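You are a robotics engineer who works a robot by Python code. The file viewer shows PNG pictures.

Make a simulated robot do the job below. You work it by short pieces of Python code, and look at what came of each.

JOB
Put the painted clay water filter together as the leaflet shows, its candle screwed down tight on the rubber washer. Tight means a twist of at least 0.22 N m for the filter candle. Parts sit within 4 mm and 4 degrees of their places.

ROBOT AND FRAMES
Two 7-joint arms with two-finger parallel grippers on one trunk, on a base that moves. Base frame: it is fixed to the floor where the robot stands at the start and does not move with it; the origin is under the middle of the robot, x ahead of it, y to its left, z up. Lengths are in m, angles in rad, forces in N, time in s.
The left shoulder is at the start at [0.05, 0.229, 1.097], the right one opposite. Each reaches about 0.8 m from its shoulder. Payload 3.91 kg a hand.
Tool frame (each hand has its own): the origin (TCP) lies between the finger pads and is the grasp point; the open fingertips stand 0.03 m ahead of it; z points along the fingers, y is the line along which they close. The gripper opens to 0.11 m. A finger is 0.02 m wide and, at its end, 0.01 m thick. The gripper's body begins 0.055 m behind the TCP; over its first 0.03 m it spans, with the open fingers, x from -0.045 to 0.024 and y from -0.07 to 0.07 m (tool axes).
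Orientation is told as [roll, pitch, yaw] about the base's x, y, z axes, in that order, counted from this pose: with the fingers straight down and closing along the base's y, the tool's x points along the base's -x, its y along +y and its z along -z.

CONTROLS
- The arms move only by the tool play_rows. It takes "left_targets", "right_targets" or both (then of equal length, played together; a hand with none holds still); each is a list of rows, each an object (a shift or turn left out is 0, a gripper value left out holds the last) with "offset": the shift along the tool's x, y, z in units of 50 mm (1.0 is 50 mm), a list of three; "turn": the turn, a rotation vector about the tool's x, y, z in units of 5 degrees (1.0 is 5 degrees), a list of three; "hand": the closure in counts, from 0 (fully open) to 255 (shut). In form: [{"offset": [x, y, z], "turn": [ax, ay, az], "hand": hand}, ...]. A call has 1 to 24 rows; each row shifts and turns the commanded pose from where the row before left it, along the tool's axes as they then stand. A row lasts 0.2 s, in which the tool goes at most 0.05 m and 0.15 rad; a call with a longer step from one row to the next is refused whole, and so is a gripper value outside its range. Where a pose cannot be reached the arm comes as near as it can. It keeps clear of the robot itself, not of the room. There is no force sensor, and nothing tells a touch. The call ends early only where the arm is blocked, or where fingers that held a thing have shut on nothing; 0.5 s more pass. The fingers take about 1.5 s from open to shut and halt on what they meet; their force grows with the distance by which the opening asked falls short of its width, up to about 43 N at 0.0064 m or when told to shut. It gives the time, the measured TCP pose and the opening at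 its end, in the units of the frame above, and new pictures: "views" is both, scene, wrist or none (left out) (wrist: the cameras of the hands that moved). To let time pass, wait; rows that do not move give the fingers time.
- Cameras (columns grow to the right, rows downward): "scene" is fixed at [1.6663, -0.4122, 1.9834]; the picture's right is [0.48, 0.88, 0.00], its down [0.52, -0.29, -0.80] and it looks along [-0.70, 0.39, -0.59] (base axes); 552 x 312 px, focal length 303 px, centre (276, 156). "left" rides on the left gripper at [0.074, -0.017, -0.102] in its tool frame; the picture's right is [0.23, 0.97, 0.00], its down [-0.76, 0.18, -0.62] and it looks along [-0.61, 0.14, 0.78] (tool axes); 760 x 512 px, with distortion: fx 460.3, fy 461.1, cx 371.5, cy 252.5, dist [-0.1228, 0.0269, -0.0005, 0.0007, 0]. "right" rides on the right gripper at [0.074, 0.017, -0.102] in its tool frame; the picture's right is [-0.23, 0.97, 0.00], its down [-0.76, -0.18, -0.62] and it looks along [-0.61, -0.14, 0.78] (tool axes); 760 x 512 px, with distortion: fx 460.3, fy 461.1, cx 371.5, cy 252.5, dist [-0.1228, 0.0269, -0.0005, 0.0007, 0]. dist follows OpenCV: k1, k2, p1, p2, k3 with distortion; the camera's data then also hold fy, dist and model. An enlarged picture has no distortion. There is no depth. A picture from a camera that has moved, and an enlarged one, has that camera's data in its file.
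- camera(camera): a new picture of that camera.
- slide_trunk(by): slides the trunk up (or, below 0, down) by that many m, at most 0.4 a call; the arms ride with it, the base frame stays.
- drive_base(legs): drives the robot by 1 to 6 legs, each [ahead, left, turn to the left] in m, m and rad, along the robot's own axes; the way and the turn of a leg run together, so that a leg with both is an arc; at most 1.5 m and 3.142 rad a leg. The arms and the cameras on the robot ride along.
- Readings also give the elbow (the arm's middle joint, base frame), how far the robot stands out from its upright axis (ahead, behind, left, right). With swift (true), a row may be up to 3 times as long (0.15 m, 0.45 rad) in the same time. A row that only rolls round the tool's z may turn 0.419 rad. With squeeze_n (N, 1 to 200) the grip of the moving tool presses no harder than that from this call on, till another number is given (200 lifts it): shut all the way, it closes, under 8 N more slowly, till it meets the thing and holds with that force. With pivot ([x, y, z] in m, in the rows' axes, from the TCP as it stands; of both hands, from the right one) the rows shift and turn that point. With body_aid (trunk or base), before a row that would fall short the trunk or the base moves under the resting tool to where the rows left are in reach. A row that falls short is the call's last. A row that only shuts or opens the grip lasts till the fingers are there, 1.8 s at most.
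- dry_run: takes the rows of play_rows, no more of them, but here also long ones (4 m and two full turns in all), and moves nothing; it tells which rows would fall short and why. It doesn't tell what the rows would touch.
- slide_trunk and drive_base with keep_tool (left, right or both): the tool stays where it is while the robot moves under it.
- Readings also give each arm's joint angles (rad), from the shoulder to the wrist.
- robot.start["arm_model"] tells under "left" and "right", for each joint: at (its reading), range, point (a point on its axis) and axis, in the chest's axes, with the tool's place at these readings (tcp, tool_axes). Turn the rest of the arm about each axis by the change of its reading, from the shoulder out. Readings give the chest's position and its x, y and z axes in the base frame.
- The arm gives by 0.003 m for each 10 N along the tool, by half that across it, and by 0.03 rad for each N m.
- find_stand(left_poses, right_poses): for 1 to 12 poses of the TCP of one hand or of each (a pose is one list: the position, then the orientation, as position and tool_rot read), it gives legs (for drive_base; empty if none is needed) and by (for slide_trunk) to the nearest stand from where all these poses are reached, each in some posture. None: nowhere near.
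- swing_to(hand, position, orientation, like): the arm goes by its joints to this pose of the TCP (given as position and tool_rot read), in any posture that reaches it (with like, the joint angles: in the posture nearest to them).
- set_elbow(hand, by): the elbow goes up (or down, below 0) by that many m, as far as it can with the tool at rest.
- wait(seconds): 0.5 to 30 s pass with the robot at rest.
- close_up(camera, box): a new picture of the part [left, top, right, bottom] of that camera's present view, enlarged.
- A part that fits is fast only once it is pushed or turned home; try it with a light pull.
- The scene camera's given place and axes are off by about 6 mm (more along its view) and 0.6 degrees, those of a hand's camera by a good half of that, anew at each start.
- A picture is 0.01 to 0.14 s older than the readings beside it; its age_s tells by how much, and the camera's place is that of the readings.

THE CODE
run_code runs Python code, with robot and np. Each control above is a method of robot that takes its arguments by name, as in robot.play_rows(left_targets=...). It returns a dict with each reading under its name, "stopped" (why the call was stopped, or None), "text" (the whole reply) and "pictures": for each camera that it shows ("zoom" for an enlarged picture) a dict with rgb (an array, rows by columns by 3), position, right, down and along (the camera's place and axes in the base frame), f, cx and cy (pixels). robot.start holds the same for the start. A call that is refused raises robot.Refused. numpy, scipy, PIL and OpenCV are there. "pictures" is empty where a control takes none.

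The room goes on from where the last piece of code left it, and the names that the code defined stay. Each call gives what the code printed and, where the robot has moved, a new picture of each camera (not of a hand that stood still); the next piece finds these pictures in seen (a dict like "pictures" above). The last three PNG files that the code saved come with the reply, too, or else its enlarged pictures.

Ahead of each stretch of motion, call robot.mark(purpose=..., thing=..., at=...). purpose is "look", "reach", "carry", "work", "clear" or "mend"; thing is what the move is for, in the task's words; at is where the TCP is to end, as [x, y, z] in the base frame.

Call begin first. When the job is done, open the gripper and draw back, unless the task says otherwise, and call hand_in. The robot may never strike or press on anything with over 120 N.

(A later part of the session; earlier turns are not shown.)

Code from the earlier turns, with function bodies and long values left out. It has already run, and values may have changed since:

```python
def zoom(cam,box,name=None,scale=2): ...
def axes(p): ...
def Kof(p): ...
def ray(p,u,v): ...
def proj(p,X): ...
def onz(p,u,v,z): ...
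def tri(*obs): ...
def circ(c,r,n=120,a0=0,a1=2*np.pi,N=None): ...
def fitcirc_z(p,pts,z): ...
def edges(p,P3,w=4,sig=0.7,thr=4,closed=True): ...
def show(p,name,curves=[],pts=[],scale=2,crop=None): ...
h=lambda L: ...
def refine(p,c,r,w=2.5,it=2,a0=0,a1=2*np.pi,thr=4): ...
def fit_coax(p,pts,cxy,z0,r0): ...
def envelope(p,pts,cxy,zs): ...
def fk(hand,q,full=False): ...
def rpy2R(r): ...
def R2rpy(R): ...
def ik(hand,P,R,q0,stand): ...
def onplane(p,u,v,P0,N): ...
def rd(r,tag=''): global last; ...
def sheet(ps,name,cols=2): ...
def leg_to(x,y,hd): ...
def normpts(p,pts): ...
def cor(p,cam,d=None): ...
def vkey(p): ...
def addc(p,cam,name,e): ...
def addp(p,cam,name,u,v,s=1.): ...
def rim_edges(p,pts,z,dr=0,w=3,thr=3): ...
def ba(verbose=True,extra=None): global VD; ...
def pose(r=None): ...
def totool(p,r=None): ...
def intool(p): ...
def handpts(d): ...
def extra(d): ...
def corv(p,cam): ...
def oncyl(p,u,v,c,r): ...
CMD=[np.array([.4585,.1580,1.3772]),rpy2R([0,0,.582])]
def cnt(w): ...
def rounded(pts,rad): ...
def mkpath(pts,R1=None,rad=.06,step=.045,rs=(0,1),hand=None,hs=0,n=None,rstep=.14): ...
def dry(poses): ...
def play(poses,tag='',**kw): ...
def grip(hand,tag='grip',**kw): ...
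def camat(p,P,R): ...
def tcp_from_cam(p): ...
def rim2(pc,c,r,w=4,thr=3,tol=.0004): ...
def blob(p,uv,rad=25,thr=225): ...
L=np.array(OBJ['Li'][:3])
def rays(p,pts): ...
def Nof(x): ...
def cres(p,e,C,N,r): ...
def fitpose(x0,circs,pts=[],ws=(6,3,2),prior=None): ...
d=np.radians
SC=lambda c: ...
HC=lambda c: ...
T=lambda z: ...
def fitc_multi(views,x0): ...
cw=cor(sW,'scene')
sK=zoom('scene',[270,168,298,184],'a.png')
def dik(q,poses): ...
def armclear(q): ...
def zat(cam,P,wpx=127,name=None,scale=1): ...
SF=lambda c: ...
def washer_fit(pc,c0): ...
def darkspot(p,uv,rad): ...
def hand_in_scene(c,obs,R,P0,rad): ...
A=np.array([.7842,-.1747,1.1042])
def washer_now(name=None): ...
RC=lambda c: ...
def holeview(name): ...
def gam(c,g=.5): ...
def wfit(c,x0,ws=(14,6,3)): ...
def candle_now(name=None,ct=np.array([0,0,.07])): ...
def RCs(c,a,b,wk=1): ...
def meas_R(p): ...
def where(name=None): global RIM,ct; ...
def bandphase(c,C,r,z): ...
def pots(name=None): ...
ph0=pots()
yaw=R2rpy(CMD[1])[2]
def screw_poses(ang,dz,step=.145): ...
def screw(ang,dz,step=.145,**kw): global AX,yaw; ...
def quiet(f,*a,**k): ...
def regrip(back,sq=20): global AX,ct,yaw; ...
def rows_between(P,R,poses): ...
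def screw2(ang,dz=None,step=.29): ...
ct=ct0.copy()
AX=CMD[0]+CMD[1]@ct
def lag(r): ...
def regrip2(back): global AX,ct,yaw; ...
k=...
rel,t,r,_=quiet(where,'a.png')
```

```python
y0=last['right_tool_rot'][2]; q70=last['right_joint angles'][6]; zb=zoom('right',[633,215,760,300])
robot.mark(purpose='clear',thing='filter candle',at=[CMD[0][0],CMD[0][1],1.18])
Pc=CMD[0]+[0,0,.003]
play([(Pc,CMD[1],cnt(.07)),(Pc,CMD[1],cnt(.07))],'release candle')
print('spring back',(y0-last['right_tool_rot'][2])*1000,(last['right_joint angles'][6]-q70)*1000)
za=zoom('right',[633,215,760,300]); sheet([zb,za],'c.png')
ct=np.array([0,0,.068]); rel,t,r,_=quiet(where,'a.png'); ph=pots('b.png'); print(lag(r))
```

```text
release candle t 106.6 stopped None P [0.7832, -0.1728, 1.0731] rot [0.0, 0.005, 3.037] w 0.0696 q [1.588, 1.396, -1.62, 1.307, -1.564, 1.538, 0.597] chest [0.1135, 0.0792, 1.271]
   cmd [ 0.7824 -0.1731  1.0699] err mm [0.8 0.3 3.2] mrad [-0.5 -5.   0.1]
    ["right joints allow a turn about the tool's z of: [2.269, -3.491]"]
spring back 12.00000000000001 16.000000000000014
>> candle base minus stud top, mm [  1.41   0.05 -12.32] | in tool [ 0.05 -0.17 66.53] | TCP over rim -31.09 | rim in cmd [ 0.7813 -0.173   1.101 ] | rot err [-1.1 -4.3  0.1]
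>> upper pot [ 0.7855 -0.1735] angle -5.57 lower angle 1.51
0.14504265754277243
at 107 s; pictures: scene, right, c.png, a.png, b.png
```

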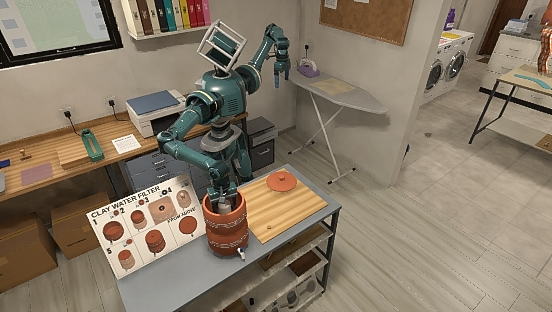

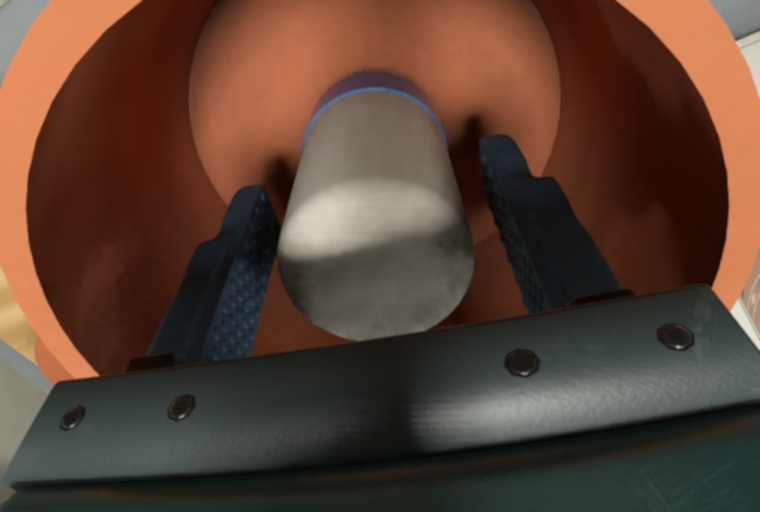

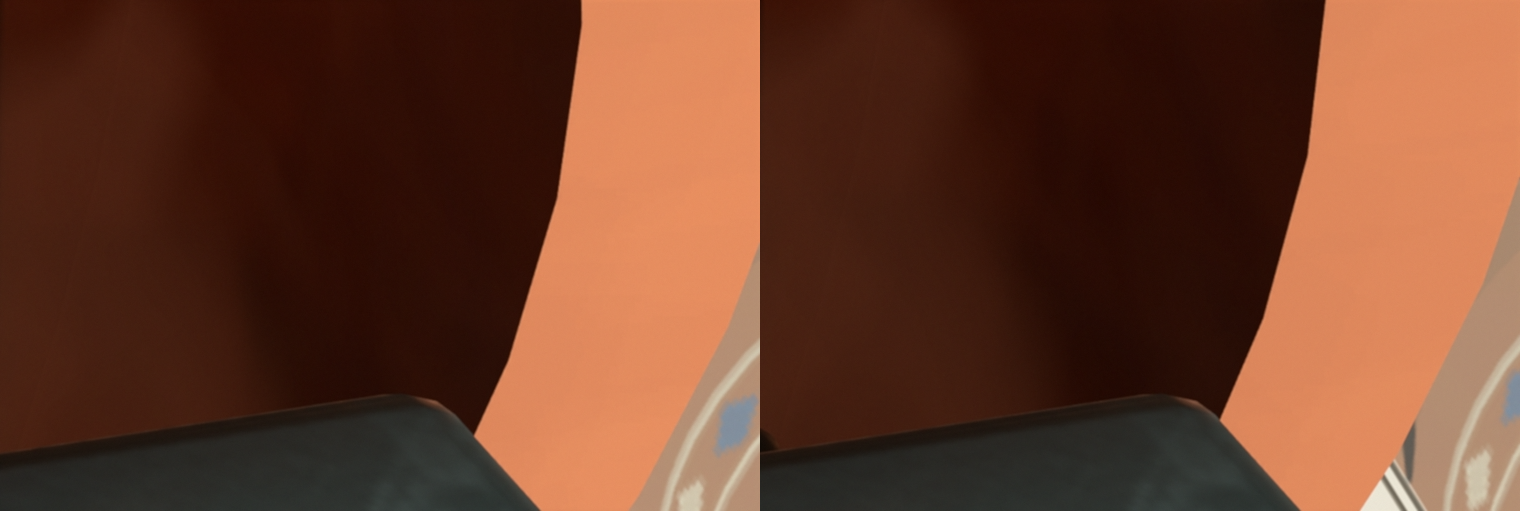

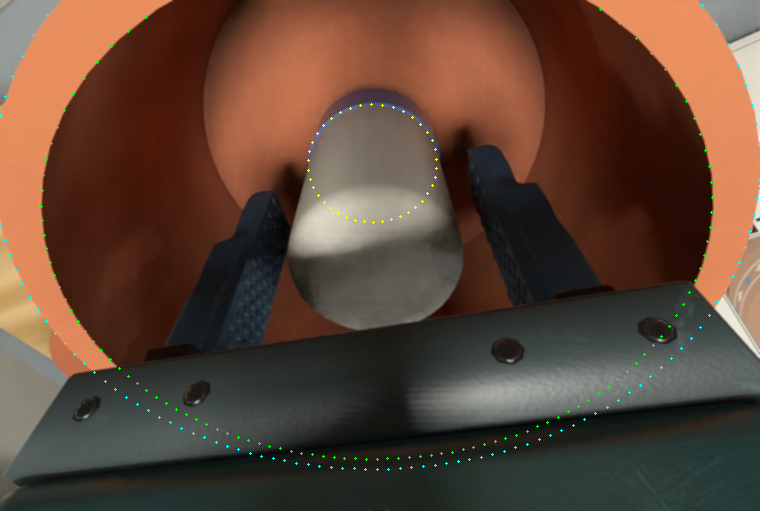

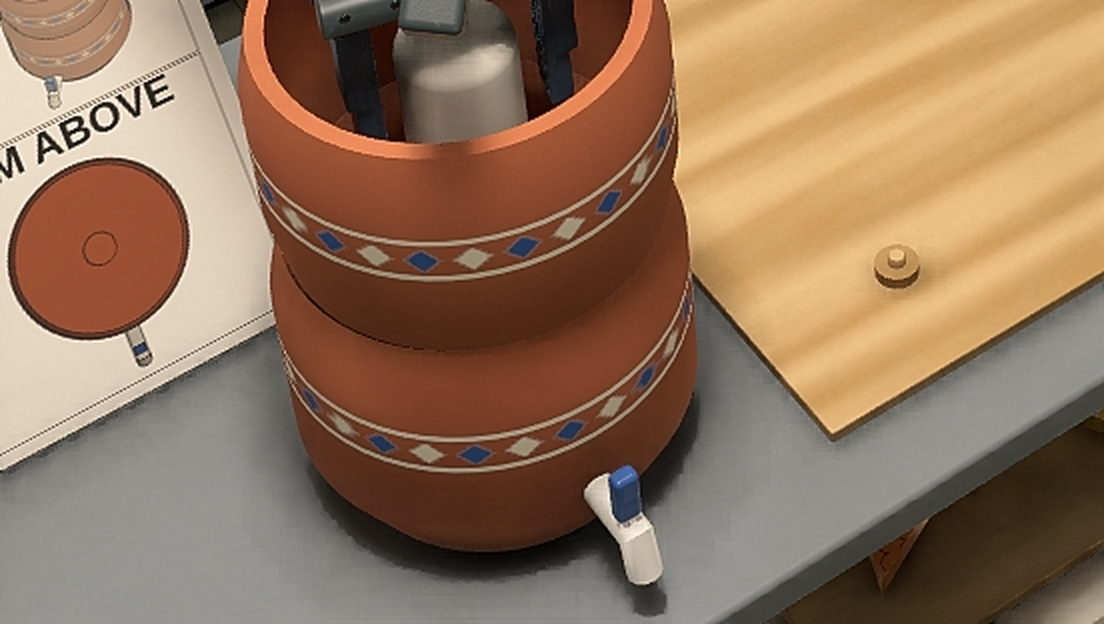

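```python
cK=cor(sK,'scene'); Kx=np.array([.5504,.2383])
print('neck base',fit_coax(cK,h([(412,435),(435,459),(475,467),(515,459),(538,435)]),Kx,.868,.011))
print('head bottom',fit_coax(cK,h([(383,375),(415,413),(476,427),(535,413),(570,375)]),Kx,.88,.017))
zs=np.arange(.885,.9,.002); print(np.c_[zs,envelope(cK,h([(476,268)]),Kx,zs)].T)
print('lid edge',fit_coax(cK,h([(475,165),(200,217),(760,225),(930,355),(30,345)]),Kx,.858,.086), fit_coax(cw,h([(810,384),(680,350),(920,350)]),Kx,.853,.086))
Rl=CMD[1]; Pl=np.r_[Kx+[-.0005,.0005],.904]
ps=mkpath([[*CMD[0][:2],1.18],[.66,.04,1.17],[Pl[0],Pl[1],1.05],Pl+[0,0,.04]],Rl,rad=[.045,.1,.07],hand=cnt(.056),hs=.25)
print([ (round(np.linalg.norm(p[0][:2]-A[:2]),3),round(p[0][2],3)) for p in ps])
for q in dik(last['right_joint angles'],ps+[(Pl,Rl)])[::2]: print(q.round(2),armclear(q))
if dry(ps+[(Pl,Rl)]):
    robot.mark(purpose='reach',thing='lid',at=Pl.tolist()); play(ps,'to lid'); print(armclear(last['right_joint angles']))
    r30=zoom('right',[0,0,760,512]); c30=camat(r30,CMD[0],meas_R(r30)); print(tcp_from_cam(r30)[0])
    show(c30,'a.png',[circ([*Kx,.858],.086),circ([*Kx,.888],.017,40)],scale=1)
    s30=zoom('scene',[178,186,274,240],'b.png')
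```

```text
neck base (array([0.8683, 0.0114]), np.float64(0.0002717334382531314))
head bottom (array([0.8821, 0.0166]), np.float64(0.0002846283048310032))
[[0.885  0.887  0.889  0.891  0.893  0.895  0.897  0.899 ]
 [0.0231 0.0207 0.0183 0.0159 0.0135 0.0111 0.0087 0.0063]]
lid edge (array([0.8551, 0.0885]), np.float64(0.00038360762500873785)) (array([0.8455, 0.0782]), np.float64(0.00010068895880554273))
[(np.float64(0.002), np.float64(1.087)), (np.float64(0.002), np.float64(1.122)), (np.float64(0.009), np.float64(1.163)), (np.float64(0.048), np.float64(1.178)), (np.float64(0.091), np.float64(1.176)), (np.float64(0.134), np.float64(1.175)), (np.float64(0.177), np.float64(1.172)), (np.float64(0.219), np.float64(1.165)), (np.float64(0.261), np.float64(1.155)), (np.float64(0.301), np.float64(1.14)), (np.float64(0.34), np.float64(1.121)), (np.float64(0.378), np.float64(1.101)), (np.float64(0.416), np.float64(1.081)), (np.float64(0.45), np.float64(1.055)), (np.float64(0.47), np.float64(1.017)), (np.float64(0.475), np.float64(0.981)), (np.float64(0.475), np.float64(0.956)), (np.float64(0.475), np.float64(0.944))]
[ 1.62  1.4  -1.6   1.31 -1.57  1.59  0.6 ] (array([ 0.5085, -0.2969,  1.2708]), np.float64(0.15879124500904832), np.float64(0.17145399419395535))
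[ 1.76  1.37 -1.52  1.29 -1.6   1.8   0.61] (array([ 0.5137, -0.2906,  1.2842]), np.float64(0.17553107091583392), np.float64(0.22306862999603708))
[ 1.78  1.34 -1.51  1.53 -1.53  1.84  0.88] (array([ 0.5182, -0.2852,  1.2871]), np.float64(0.17740264362021677), np.float64(0.23321630484560227))
[ 1.76  1.26 -1.51  1.72 -1.48  1.81  1.16] (array([ 0.5338, -0.265 ,  1.2904]), np.float64(0.1781062567235652), np.float64(0.23645784272949935))
[ 1.73  1.12 -1.52  1.83 -1.45  1.74  1.41] (array([ 0.5563, -0.2282,  1.2924]), np.float64(0.18143831270529012), np.float64(0.23250962721753793))
[ 1.67  0.95 -1.55  1.87 -1.49  1.65  1.62] (array([ 0.578 , -0.1769,  1.287 ]), np.float64(0.19209586889097757), np.float64(0.21791207176674202))
[ 1.6   0.74 -1.59  1.84 -1.55  1.56  1.78] (array([ 0.5914, -0.1134,  1.2735]), np.float64(0.21551853239289218), np.float64(0.20455699173059771))
[ 1.49  0.57 -1.66  1.75 -1.66  1.46  1.87] (array([ 0.591 , -0.0616,  1.2437]), np.float64(0.23188100086094435), np.float64(0.19513050967308712))
[ 1.39  0.53 -1.72  1.68 -1.76  1.35  1.87] (array([ 0.5864, -0.0517,  1.2144]), np.float64(0.22581094509025912), np.float64(0.1826059463488819))
[ 1.3   0.5  -1.76  1.6  -1.83  1.27  1.85] (array([ 0.5801, -0.0448,  1.189 ]), np.float64(0.2217583606930385), np.float64(0.17628717669032667))
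dry 19 every row is in reach
to lid t 110.6 stopped None P [0.5494, 0.2406, 0.9447] rot [0.0, 0.003, 3.037] w 0.0576 q [1.403, 0.513, -1.775, 1.66, -1.751, 1.304, 1.874] chest [0.1134, 0.0793, 1.2697]
   cmd [0.5499 0.2388 0.944 ] err mm [-0.5  1.8  0.7] mrad [-0.3 -3.   0.1]
    ["right joints allow a turn about the tool's z of: [1.047, -4.887]"]
(array([ 0.5862, -0.0459,  1.217 ]), np.float64(0.23120815454133603), np.float64(0.186653266457982))
[0.5483 0.2392 0.946 ]
at 111 s; pictures: scene, right, a.png, b.png
```

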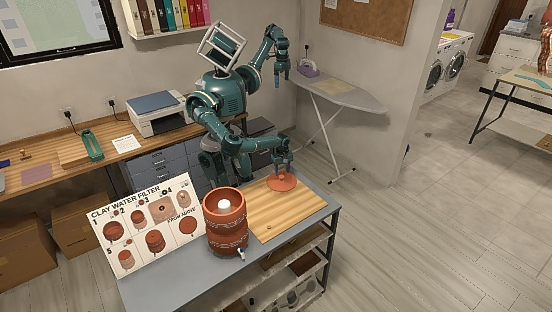

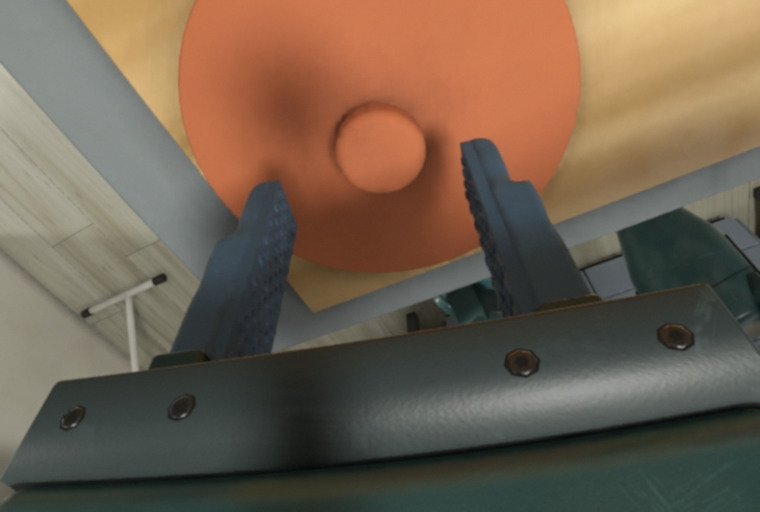

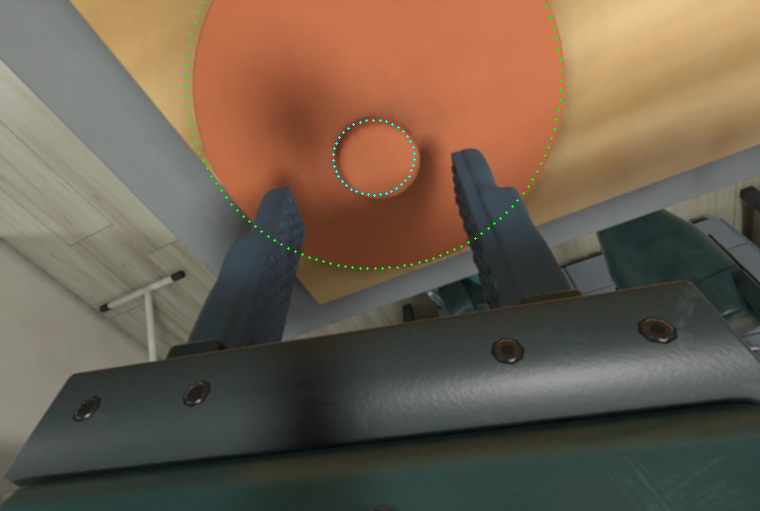

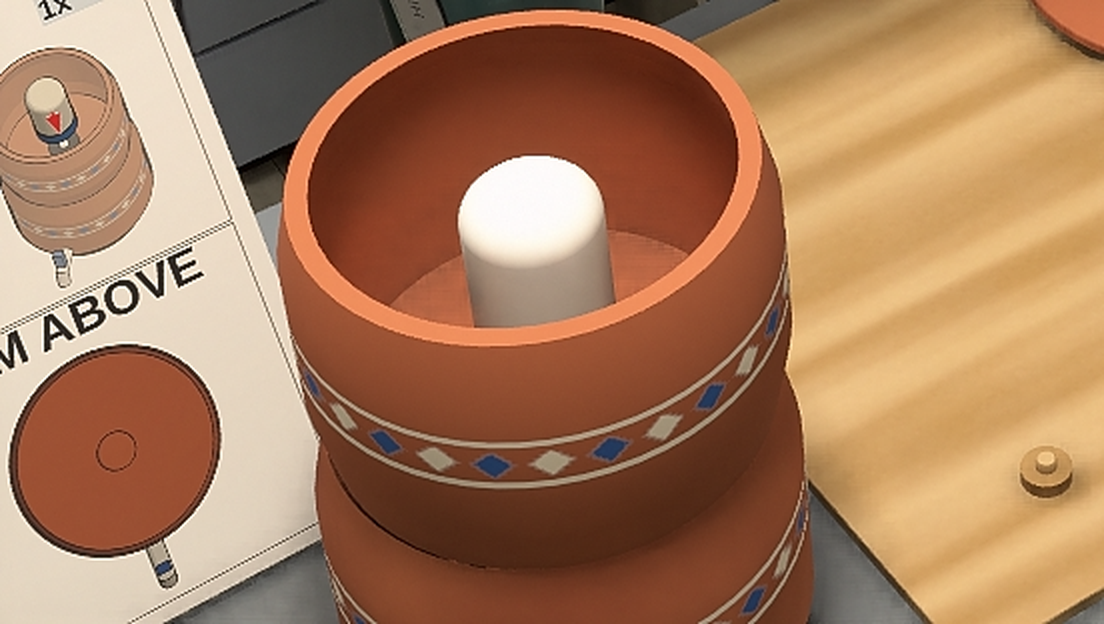

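```python
cs30=cor(s30,'scene'); xu,_=fitpose([.7855,-.1736,1.1044,0,0],SF(cs30),ws=(3,2,2))
def lid_edges(c,C,r=.0855,w=8):
    az=np.arctan2(*(c['position']-CMD[0])[[1,0]])
    return np.concatenate([edges(c,circ(C,r,n,az+d(a),az+d(b)),w=w,thr=2) for a,b,n in [(65,115,25),(-115,-65,25),(165,200,15)]])
e=lid_edges(c30,[.5495,.2365,.858])
for z in [.856,.858,.86]: print(fitcirc_z(c30,e,z))
rk=zat('right',[*Kx,.888],150); ck=camat(rk,CMD[0],meas_R(rk)); az=np.arctan2(*(ck['position']-CMD[0])[[1,0]])
ek=edges(ck,circ([.5495,.2365,.889],.0166,60,az+d(90),az+d(270)),w=14,thr=1)
for z in [.888,.89,.892]: print('knob',fitcirc_z(ck,ek,z))
show(ck,'a.png',[],[ek],scale=1)
LC=fitcirc_z(c30,e,.858)[0]
if np.linalg.norm(LC[:2]-Kx)<.004:
    Pl=np.r_[LC[:2],.905]
    play(mkpath([Pl],step=.018)+[(Pl,CMD[1],cnt(.028))],'grip lid',squeeze_n=24)
    r31=zoom('right',[0,0,760,512]); c31=camat(r31,CMD[0],meas_R(r31)); e=lid_edges(c31,LC); print(fitcirc_z(c31,e,.858)); show(c31,'b.png',[],[e],scale=1)
```

```text
fit [ 0.7855 -0.1735  1.1042 -0.0013  0.0005] [(100, np.float64(0.01)), (100, np.float64(0.15))]
(array([0.5485, 0.2368, 0.856 ]), np.float64(0.08653658990371992), np.float64(0.0007127126738881164))
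(array([0.5492, 0.2366, 0.858 ]), np.float64(0.08562468883847467), np.float64(0.0007051057895783362))
(array([0.55  , 0.2363, 0.86  ]), np.float64(0.0847127873145523), np.float64(0.0006974992890021424))
knob (array([0.5483, 0.2367, 0.888 ]), np.float64(0.016898081520402612), np.float64(8.979538281010887e-05))
knob (array([0.5493, 0.2364, 0.89  ]), np.float64(0.016683813210070043), np.float64(8.865662707349564e-05))
knob (array([0.5502, 0.2362, 0.892 ]), np.float64(0.016469544545997975), np.float64(8.751787604836266e-05))
grip lid t 113.1 stopped None P [0.5485, 0.2356, 0.9044] rot [0.0, 0.003, 3.035] w 0.0333 q [1.328, 0.499, -1.805, 1.607, -1.812, 1.237, 1.862] chest [0.1133, 0.0793, 1.2697]
   cmd [0.5492 0.2366 0.905 ] err mm [-0.7 -1.  -0.6] mrad [-0.3 -3.  -1.9]
    ["right joints allow a turn about the tool's z of: [1.222, -4.887]"]
(array([0.5474, 0.2371, 0.858 ]), np.float64(0.08677718206101864), np.float64(0.0006420153416301648))
at 113 s; pictures: scene, right, a.png, b.png
```

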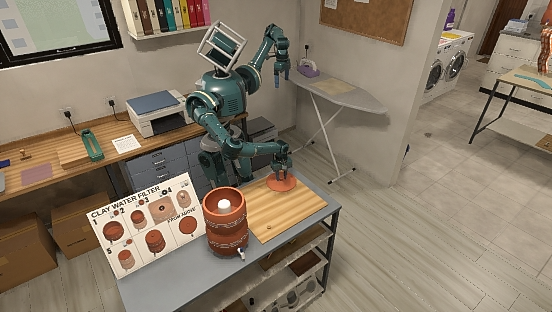

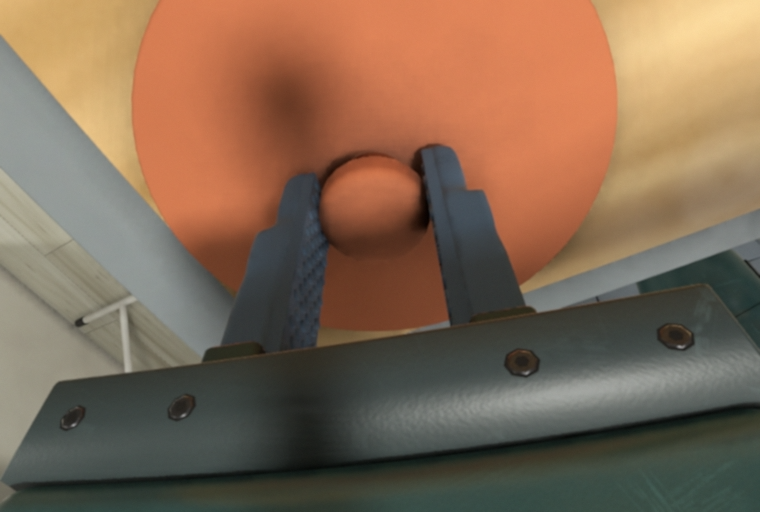

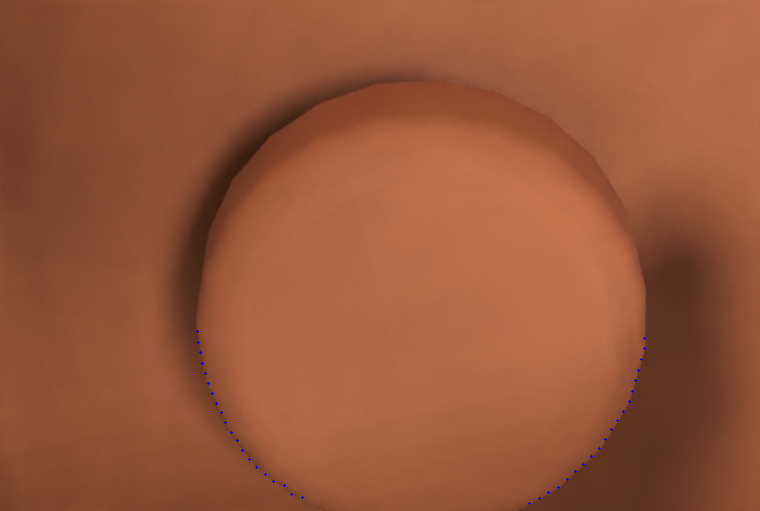

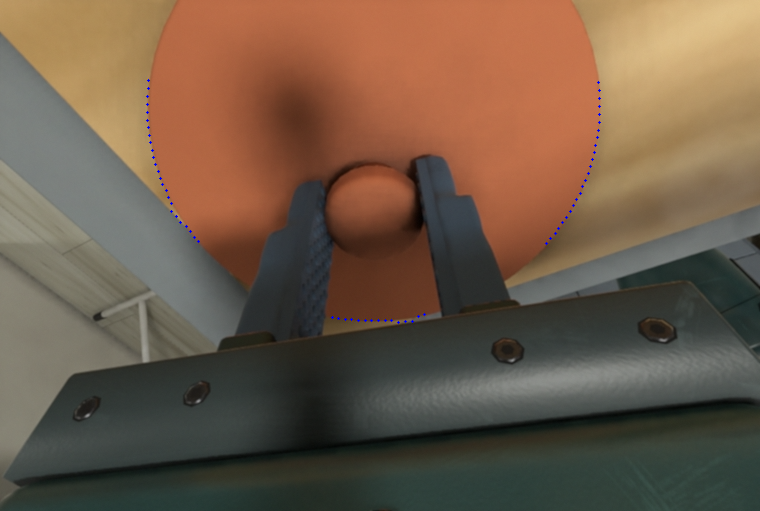

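```python
Pe=np.array([.7823,-.1732,1.169])
ps=mkpath([[.555,.228,1.06],[.65,.06,1.205],[Pe[0],Pe[1],1.205],Pe],rad=[.09,.09,.035],step=.042)
print([ (round(np.linalg.norm(p[0][:2]-A[:2]),3),round(p[0][2],3)) for p in ps])
if dry(ps):
    robot.mark(purpose='carry',thing='lid',at=[Pe[0],Pe[1],1.152]); play(ps,'lid over')
    r32=zoom('right',[0,0,760,512]); c32=camat(r32,CMD[0],meas_R(r32)); e=lid_edges(c32,CMD[0]-[0,0,.046]); print(fitcirc_z(c32,e,CMD[0][2]-.047),tcp_from_cam(r32)[0]); show(c32,'b.png',[],[e],scale=1)
    s32=zoom('scene',[178,180,274,234]); cs32=cor(s32,'scene')
    show(cs32,'a.png',[circ(xu[:3],.0841,60),circ(xu[:3]+[0,0,.020],.086,60)])
```

```text
[(np.float64(0.473), np.float64(0.921)), (np.float64(0.47), np.float64(0.952)), (np.float64(0.467), np.float64(0.992)), (np.float64(0.456), np.float64(1.03)), (np.float64(0.438), np.float64(1.065)), (np.float64(0.413), np.float64(1.096)), (np.float64(0.382), np.float64(1.121)), (np.float64(0.351), np.float64(1.145)), (np.float64(0.318), np.float64(1.167)), (np.float64(0.283), np.float64(1.185)), (np.float64(0.245), np.float64(1.197)), (np.float64(0.206), np.float64(1.204)), (np.float64(0.166), np.float64(1.205)), (np.float64(0.127), np.float64(1.205)), (np.float64(0.087), np.float64(1.205)), (np.float64(0.047), np.float64(1.205)), (np.float64(0.015), np.float64(1.199)), (np.float64(0.003), np.float64(1.18)), (np.float64(0.002), np.float64(1.169))]
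dry 19 every row is in reach
lid over t 117.5 stopped None P [0.7822, -0.1732, 1.171] rot [0.001, 0.002, 3.034] w 0.0333 q [1.82, 1.365, -1.573, 1.264, -1.599, 1.815, 0.583] chest [0.1145, 0.0809, 1.2689]
   cmd [ 0.7823 -0.1732  1.169 ] err mm [-0.1  0.   2. ] mrad [-1.2 -1.9 -2.9]
    ["right joints allow a turn about the tool's z of: [2.269, -3.491]"]
(array([ 0.7802, -0.1727,  1.122 ]), np.float64(0.08685477317969258), np.float64(0.0007636139576051745)) [ 0.7827 -0.1754  1.171 ]
at 117 s; pictures: scene, right, b.png, a.png
```

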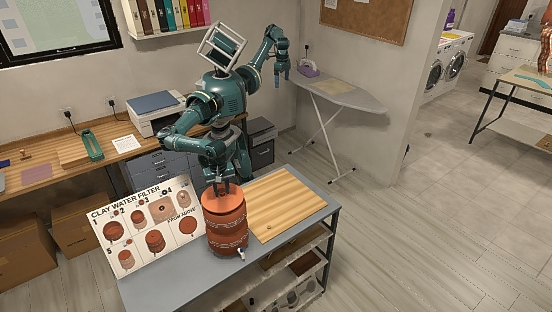

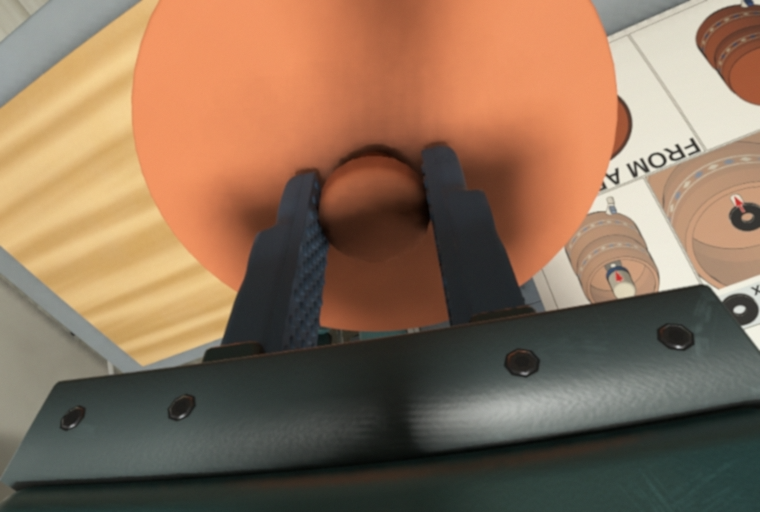

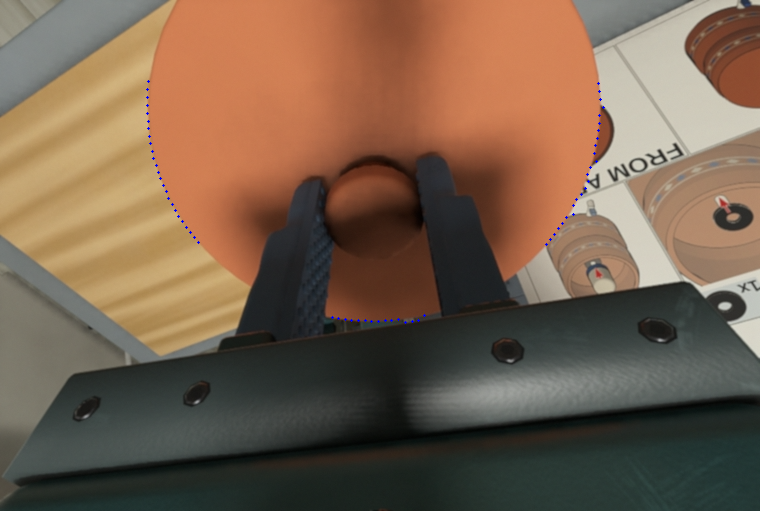

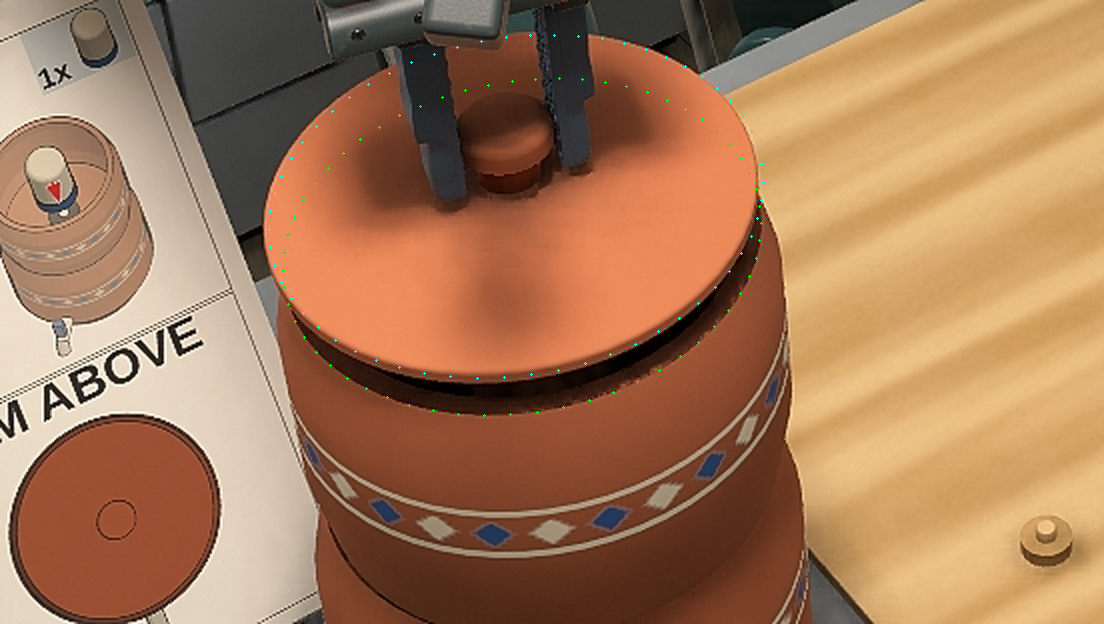

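```python
def lid_scene(c,C,w=4):
    top=np.concatenate([edges(c,circ(C,.086,25,d(a),d(b)),w=w,thr=4) for a,b in [(85,140),(205,255)]])
    return top
e0=lid_scene(cw,[*Kx,.858]); print('on board',[fitcirc_z(cw,e0,z)[:2] for z in (.856,.858,.86)])
e1=lid_scene(cs32,[.785,-.175,1.1245]); print('now',[fitcirc_z(cs32,e1,z)[:2] for z in (1.123,1.125,1.127)])
P1=CMD[0]+[.0008,.0014,-.004]
play([(P1,CMD[1])]+[(P1-[0,0,dz],CMD[1]) for dz in (.004,.007,.010,.012)],'lid down')
r33=zoom('right',[0,0,760,512]); c33=camat(r33,CMD[0],meas_R(r33)); e=lid_edges(c33,CMD[0]-[0,0,.046]); print(fitcirc_z(c33,e,CMD[0][2]-.047),tcp_from_cam(r33)[0])
s33=zoom('scene',[178,180,274,234]); cs33=cor(s33,'scene'); e2=lid_scene(cs33,[.7855,-.1735,1.109]); print('now',[fitcirc_z(cs33,e2,z)[:2] for z in (1.107,1.109,1.111)])
show(cs33,'a.png',[circ(xu[:3],.0841,30)])
```

```text
on board [(array([0.5484, 0.2387, 0.856 ]), np.float64(0.08611061251860988)), (array([0.5504, 0.2375, 0.858 ]), np.float64(0.0859580098675197)), (array([0.5524, 0.2364, 0.86  ]), np.float64(0.08580540724189306))]
now [(array([ 0.7813, -0.1743,  1.123 ]), np.float64(0.08620564494427616)), (array([ 0.7834, -0.1749,  1.125 ]), np.float64(0.08600549734741876)), (array([ 0.7854, -0.1754,  1.127 ]), np.float64(0.08580534978789792))]
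lid down t 118.9 stopped None P [0.7843, -0.1714, 1.156] rot [0.001, 0.002, 3.034] w 0.0333 q [1.787, 1.365, -1.581, 1.267, -1.592, 1.775, 0.588] chest [0.1146, 0.0809, 1.2689]
   cmd [ 0.7831 -0.1718  1.153 ] err mm [1.2 0.4 3. ] mrad [-1.2 -1.9 -2.9]
    ["right joints allow a turn about the tool's z of: [2.269, -3.491]"]
(array([ 0.781 , -0.1713,  1.106 ]), np.float64(0.0868502149362574), np.float64(0.0008342377984024656)) [ 0.7847 -0.1727  1.1571]
now [(array([ 0.7819, -0.1713,  1.107 ]), np.float64(0.08639149451560421)), (array([ 0.7839, -0.1719,  1.109 ]), np.float64(0.08619455905043323)), (array([ 0.7859, -0.1724,  1.111 ]), np.float64(0.08599762366114262))]
at 119 s; pictures: scene, right, a.png
```

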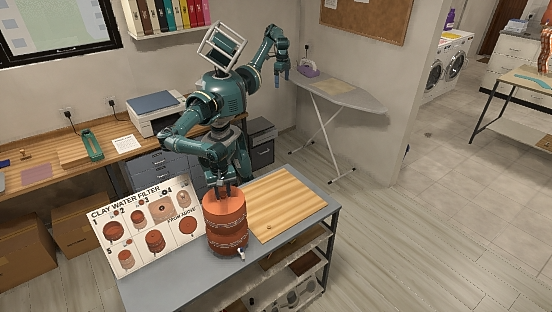

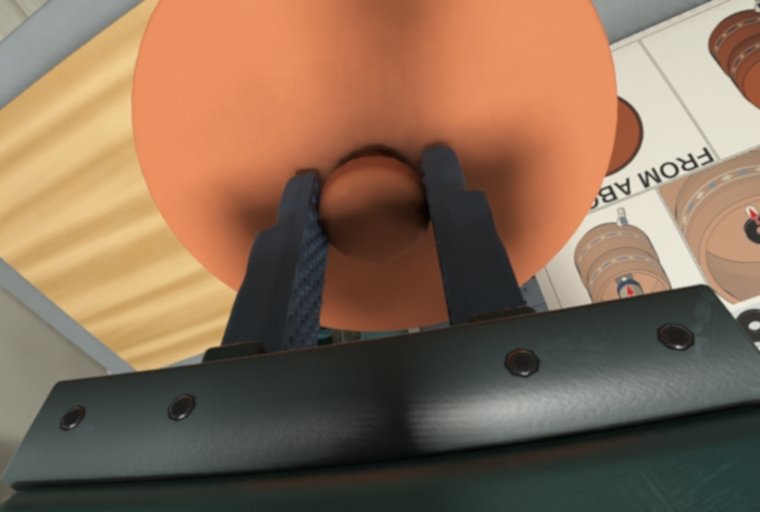

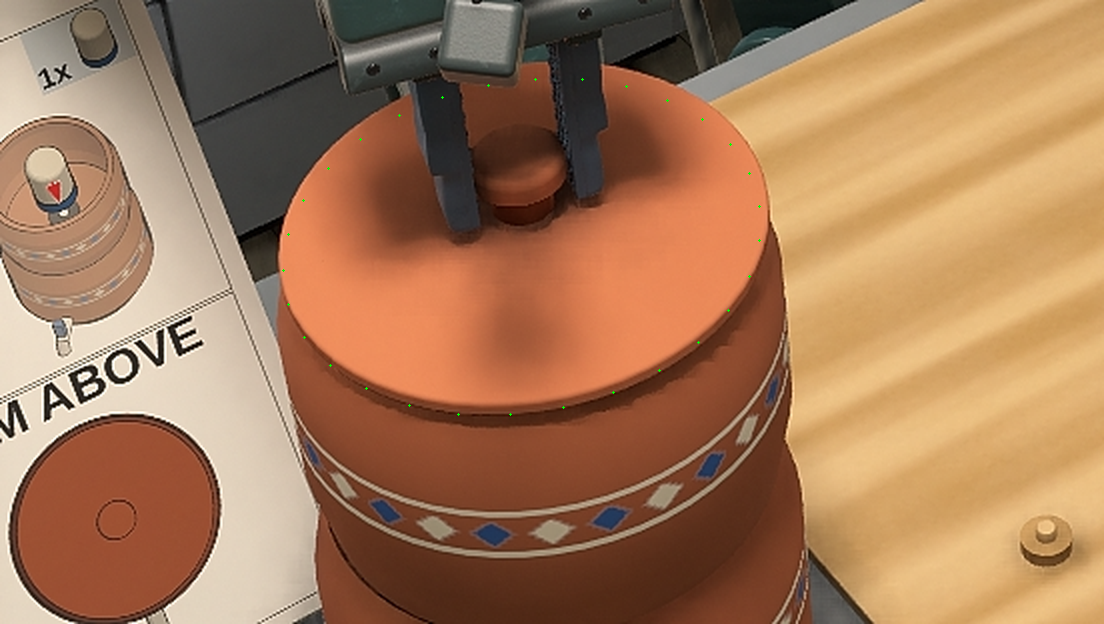

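```python
P1=CMD[0]+[0,-.001,-.0005]
play([(P1,CMD[1]),(P1-[0,0,.0015],CMD[1]),(P1-[0,0,.0035],CMD[1])],'lid seat')
print(tcp_from_cam(robot.camera(camera='right')['pictures']['right'])[0])
s33=zoom('scene',[178,180,274,234]); cs33=cor(s33,'scene'); e2=lid_scene(cs33,[.7855,-.1735,1.108]); print('now',[fitcirc_z(cs33,e2,z)[:2] for z in (1.106,1.107,1.108,1.109)])
show(cs33,'a.png',[circ(xu[:3],.0841,30)])
```

```text
lid seat t 120.0 stopped None P [0.783, -0.1719, 1.154] rot [0.001, 0.003, 3.034] w 0.0333 q [1.78, 1.368, -1.581, 1.271, -1.59, 1.766, 0.588] chest [0.1142, 0.0809, 1.2689]
   cmd [ 0.7831 -0.1728  1.149 ] err mm [-0.1  0.9  5. ] mrad [-1.3 -2.9 -2.9]
    ["right joints allow a turn about the tool's z of: [2.269, -3.491]"]
[ 0.7843 -0.1732  1.1535]
now [(array([ 0.7837, -0.1721,  1.106 ]), np.float64(0.08616064005664935)), (array([ 0.7847, -0.1724,  1.107 ]), np.float64(0.08606255266314239)), (array([ 0.7857, -0.1727,  1.108 ]), np.float64(0.08596446527348296)), (array([ 0.7867, -0.173 ,  1.109 ]), np.float64(0.08586637788871918))]
at 120 s; pictures: scene, right, a.png
```

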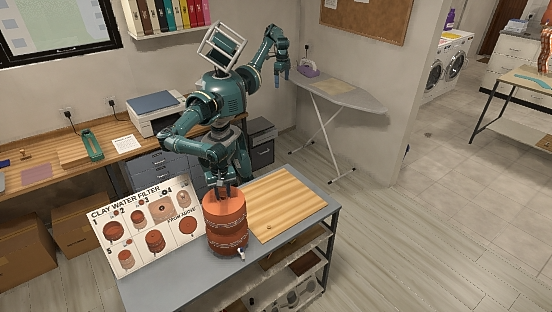

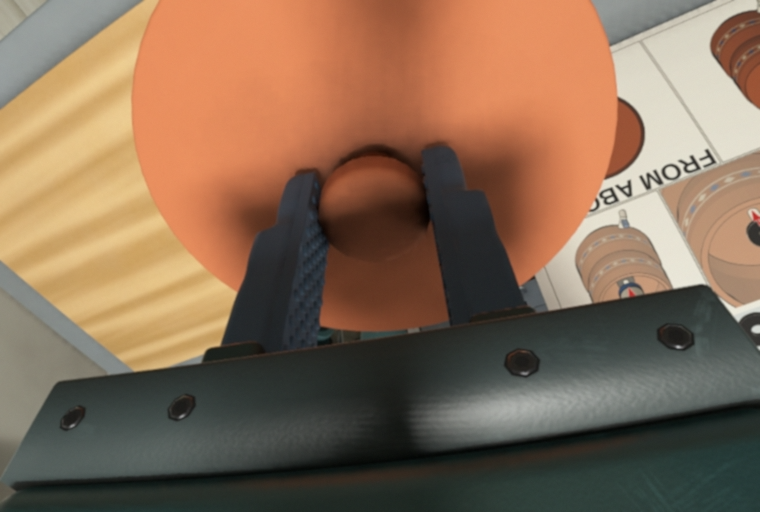

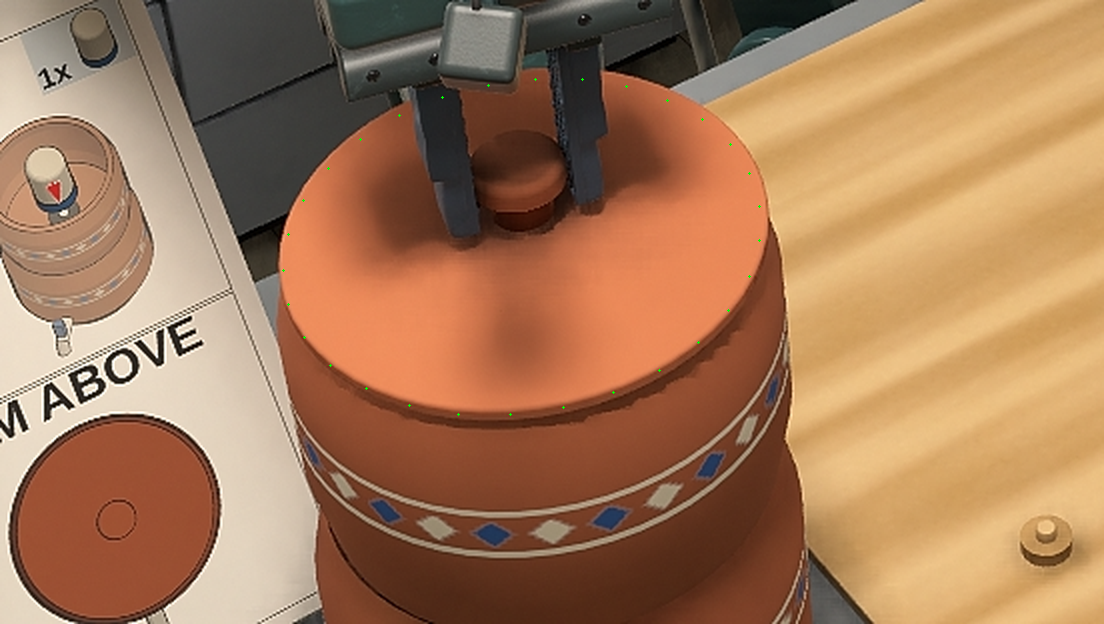

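```python
Pf=np.array([.60,-.02,1.25])
robot.mark(purpose='clear',thing='lid',at=Pf.tolist())
Pc=CMD[0]+[0,0,.002]
play([(Pc,CMD[1],cnt(.07)),(Pc,CMD[1],cnt(.07))],'release lid',squeeze_n=200)
ps=mkpath([[Pc[0],Pc[1],1.23],Pf],rad=.04,hand=0,hs=.2)
if last['right_grip_width']>.05 and dry(ps): play(ps,'draw back')
s34=zoom('scene',[178,184,274,238],'a.png'); cs34=cor(s34,'scene')
e=edges(cs34,circ([.785,-.1725,1.1075],.086,80,d(80),d(255)),w=3,thr=4); print([fitcirc_z(cs34,e,z) for z in (1.106,1.1075,1.109)])
fitpose([.785,-.1725,1.1075,0,0],[(cs34,0,.086,d(80),d(255),60,1,4),(cs34,0,.0855,d(-90),d(60),60,1,2)],ws=(3,2))
pots(); print('lower',L,'upper',xu[:3])
s35=zoom('scene',[75,150,355,308],'b.png')
```

```text
release lid t 120.7 stopped None P [0.783, -0.1718, 1.154] rot [0.001, 0.003, 3.034] w 0.0698 q [1.778, 1.368, -1.581, 1.271, -1.59, 1.766, 0.586] chest [0.114, 0.0811, 1.2689]
   cmd [ 0.7831 -0.1728  1.151 ] err mm [-0.1  1.   3. ] mrad [-1.3 -2.9 -2.9]
    ["right joints allow a turn about the tool's z of: [2.269, -3.491]"]
dry 9 every row is in reach
draw back t 122.9 stopped None P [0.5996, -0.0207, 1.2514] rot [-0.001, 0.003, 3.034] w 0.1098 q [2.009, 1.311, -1.478, 1.995, -1.241, 1.986, 1.447] chest [0.114, 0.0797, 1.2687]
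   cmd [ 0.6  -0.02  1.25] err mm [-0.4 -0.7  1.4] mrad [ 0.7 -3.1 -2.9]
    ["right joints allow a turn about the tool's z of: [1.571, -4.363]"]
[(array([ 0.7835, -0.1721,  1.106 ]), np.float64(0.08600450019028559), np.float64(0.0003549997963064692)), (array([ 0.785 , -0.1726,  1.1075]), np.float64(0.08585757082385166), np.float64(0.0003543926513188691)), (array([ 0.7865, -0.173 ,  1.109 ]), np.float64(0.08571064162022828), np.float64(0.000353785512212624))]
fit [ 0.7871 -0.1731  1.1091  0.001   0.0003] [(60, np.float64(0.13)), (60, np.float64(0.15))]
>> upper pot [ 0.7844 -0.1722] angle -6.21 lower angle 1.5
lower [ 0.7843 -0.1749  0.9881] upper [ 0.7855 -0.1735  1.1042]
at 123 s; pictures: scene, right, a.png, b.png
```

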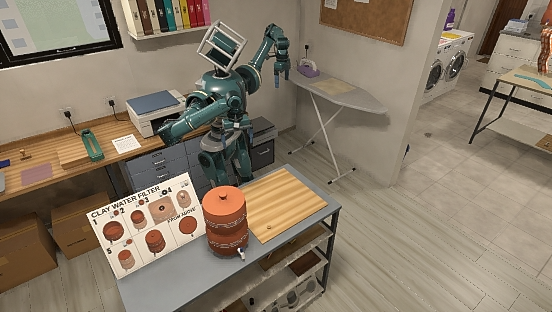

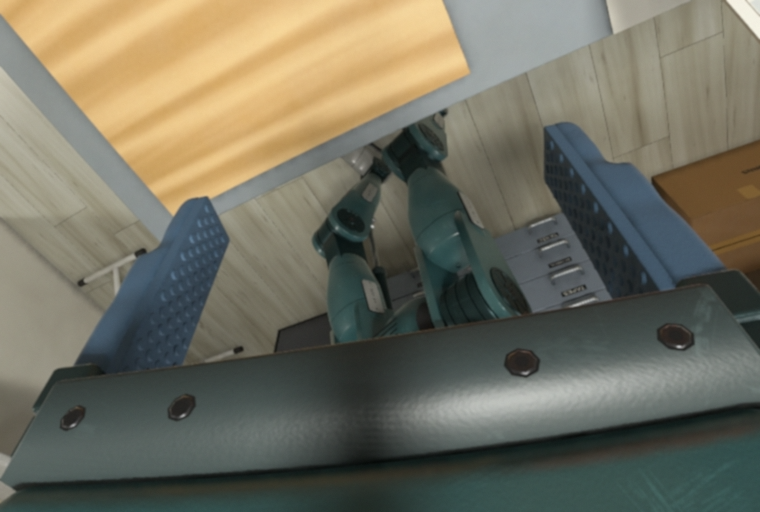

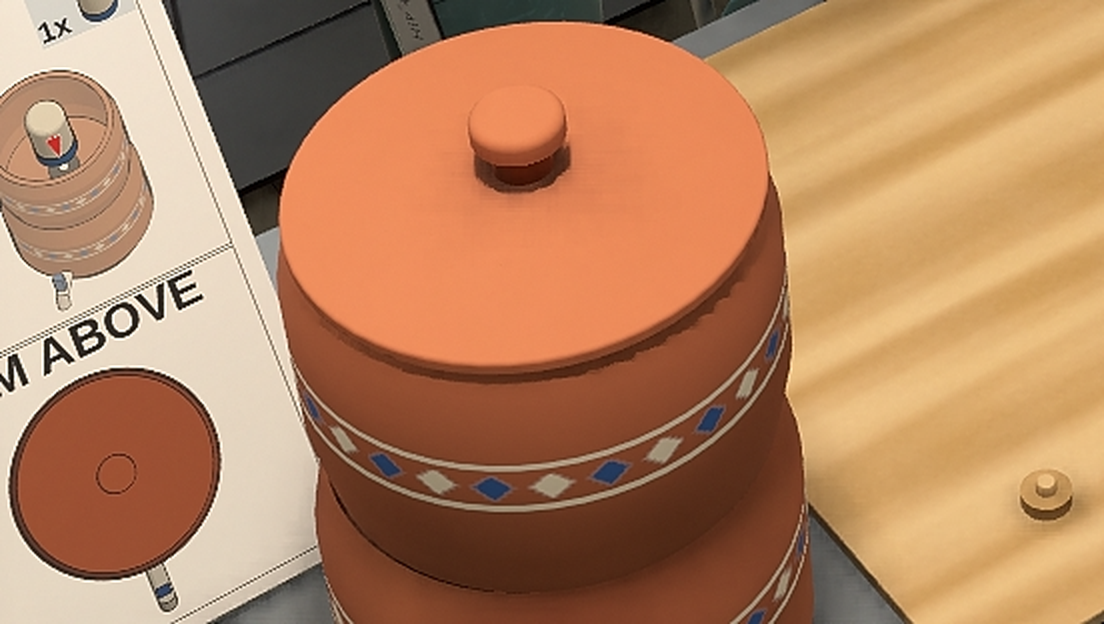

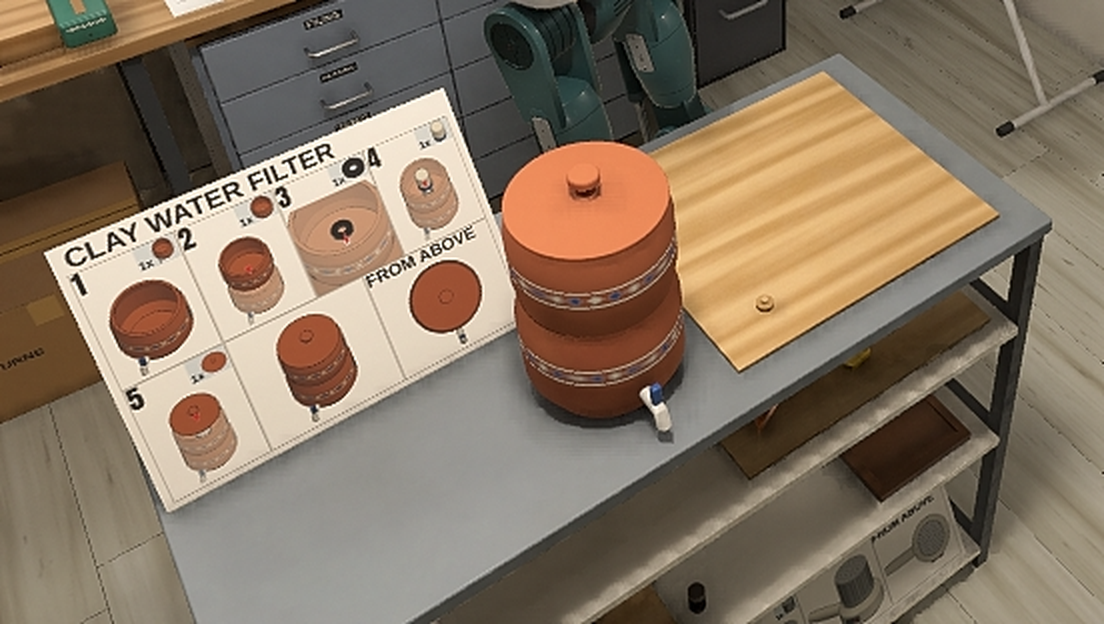

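Request:
hand_in()

```text
Handed in.
```

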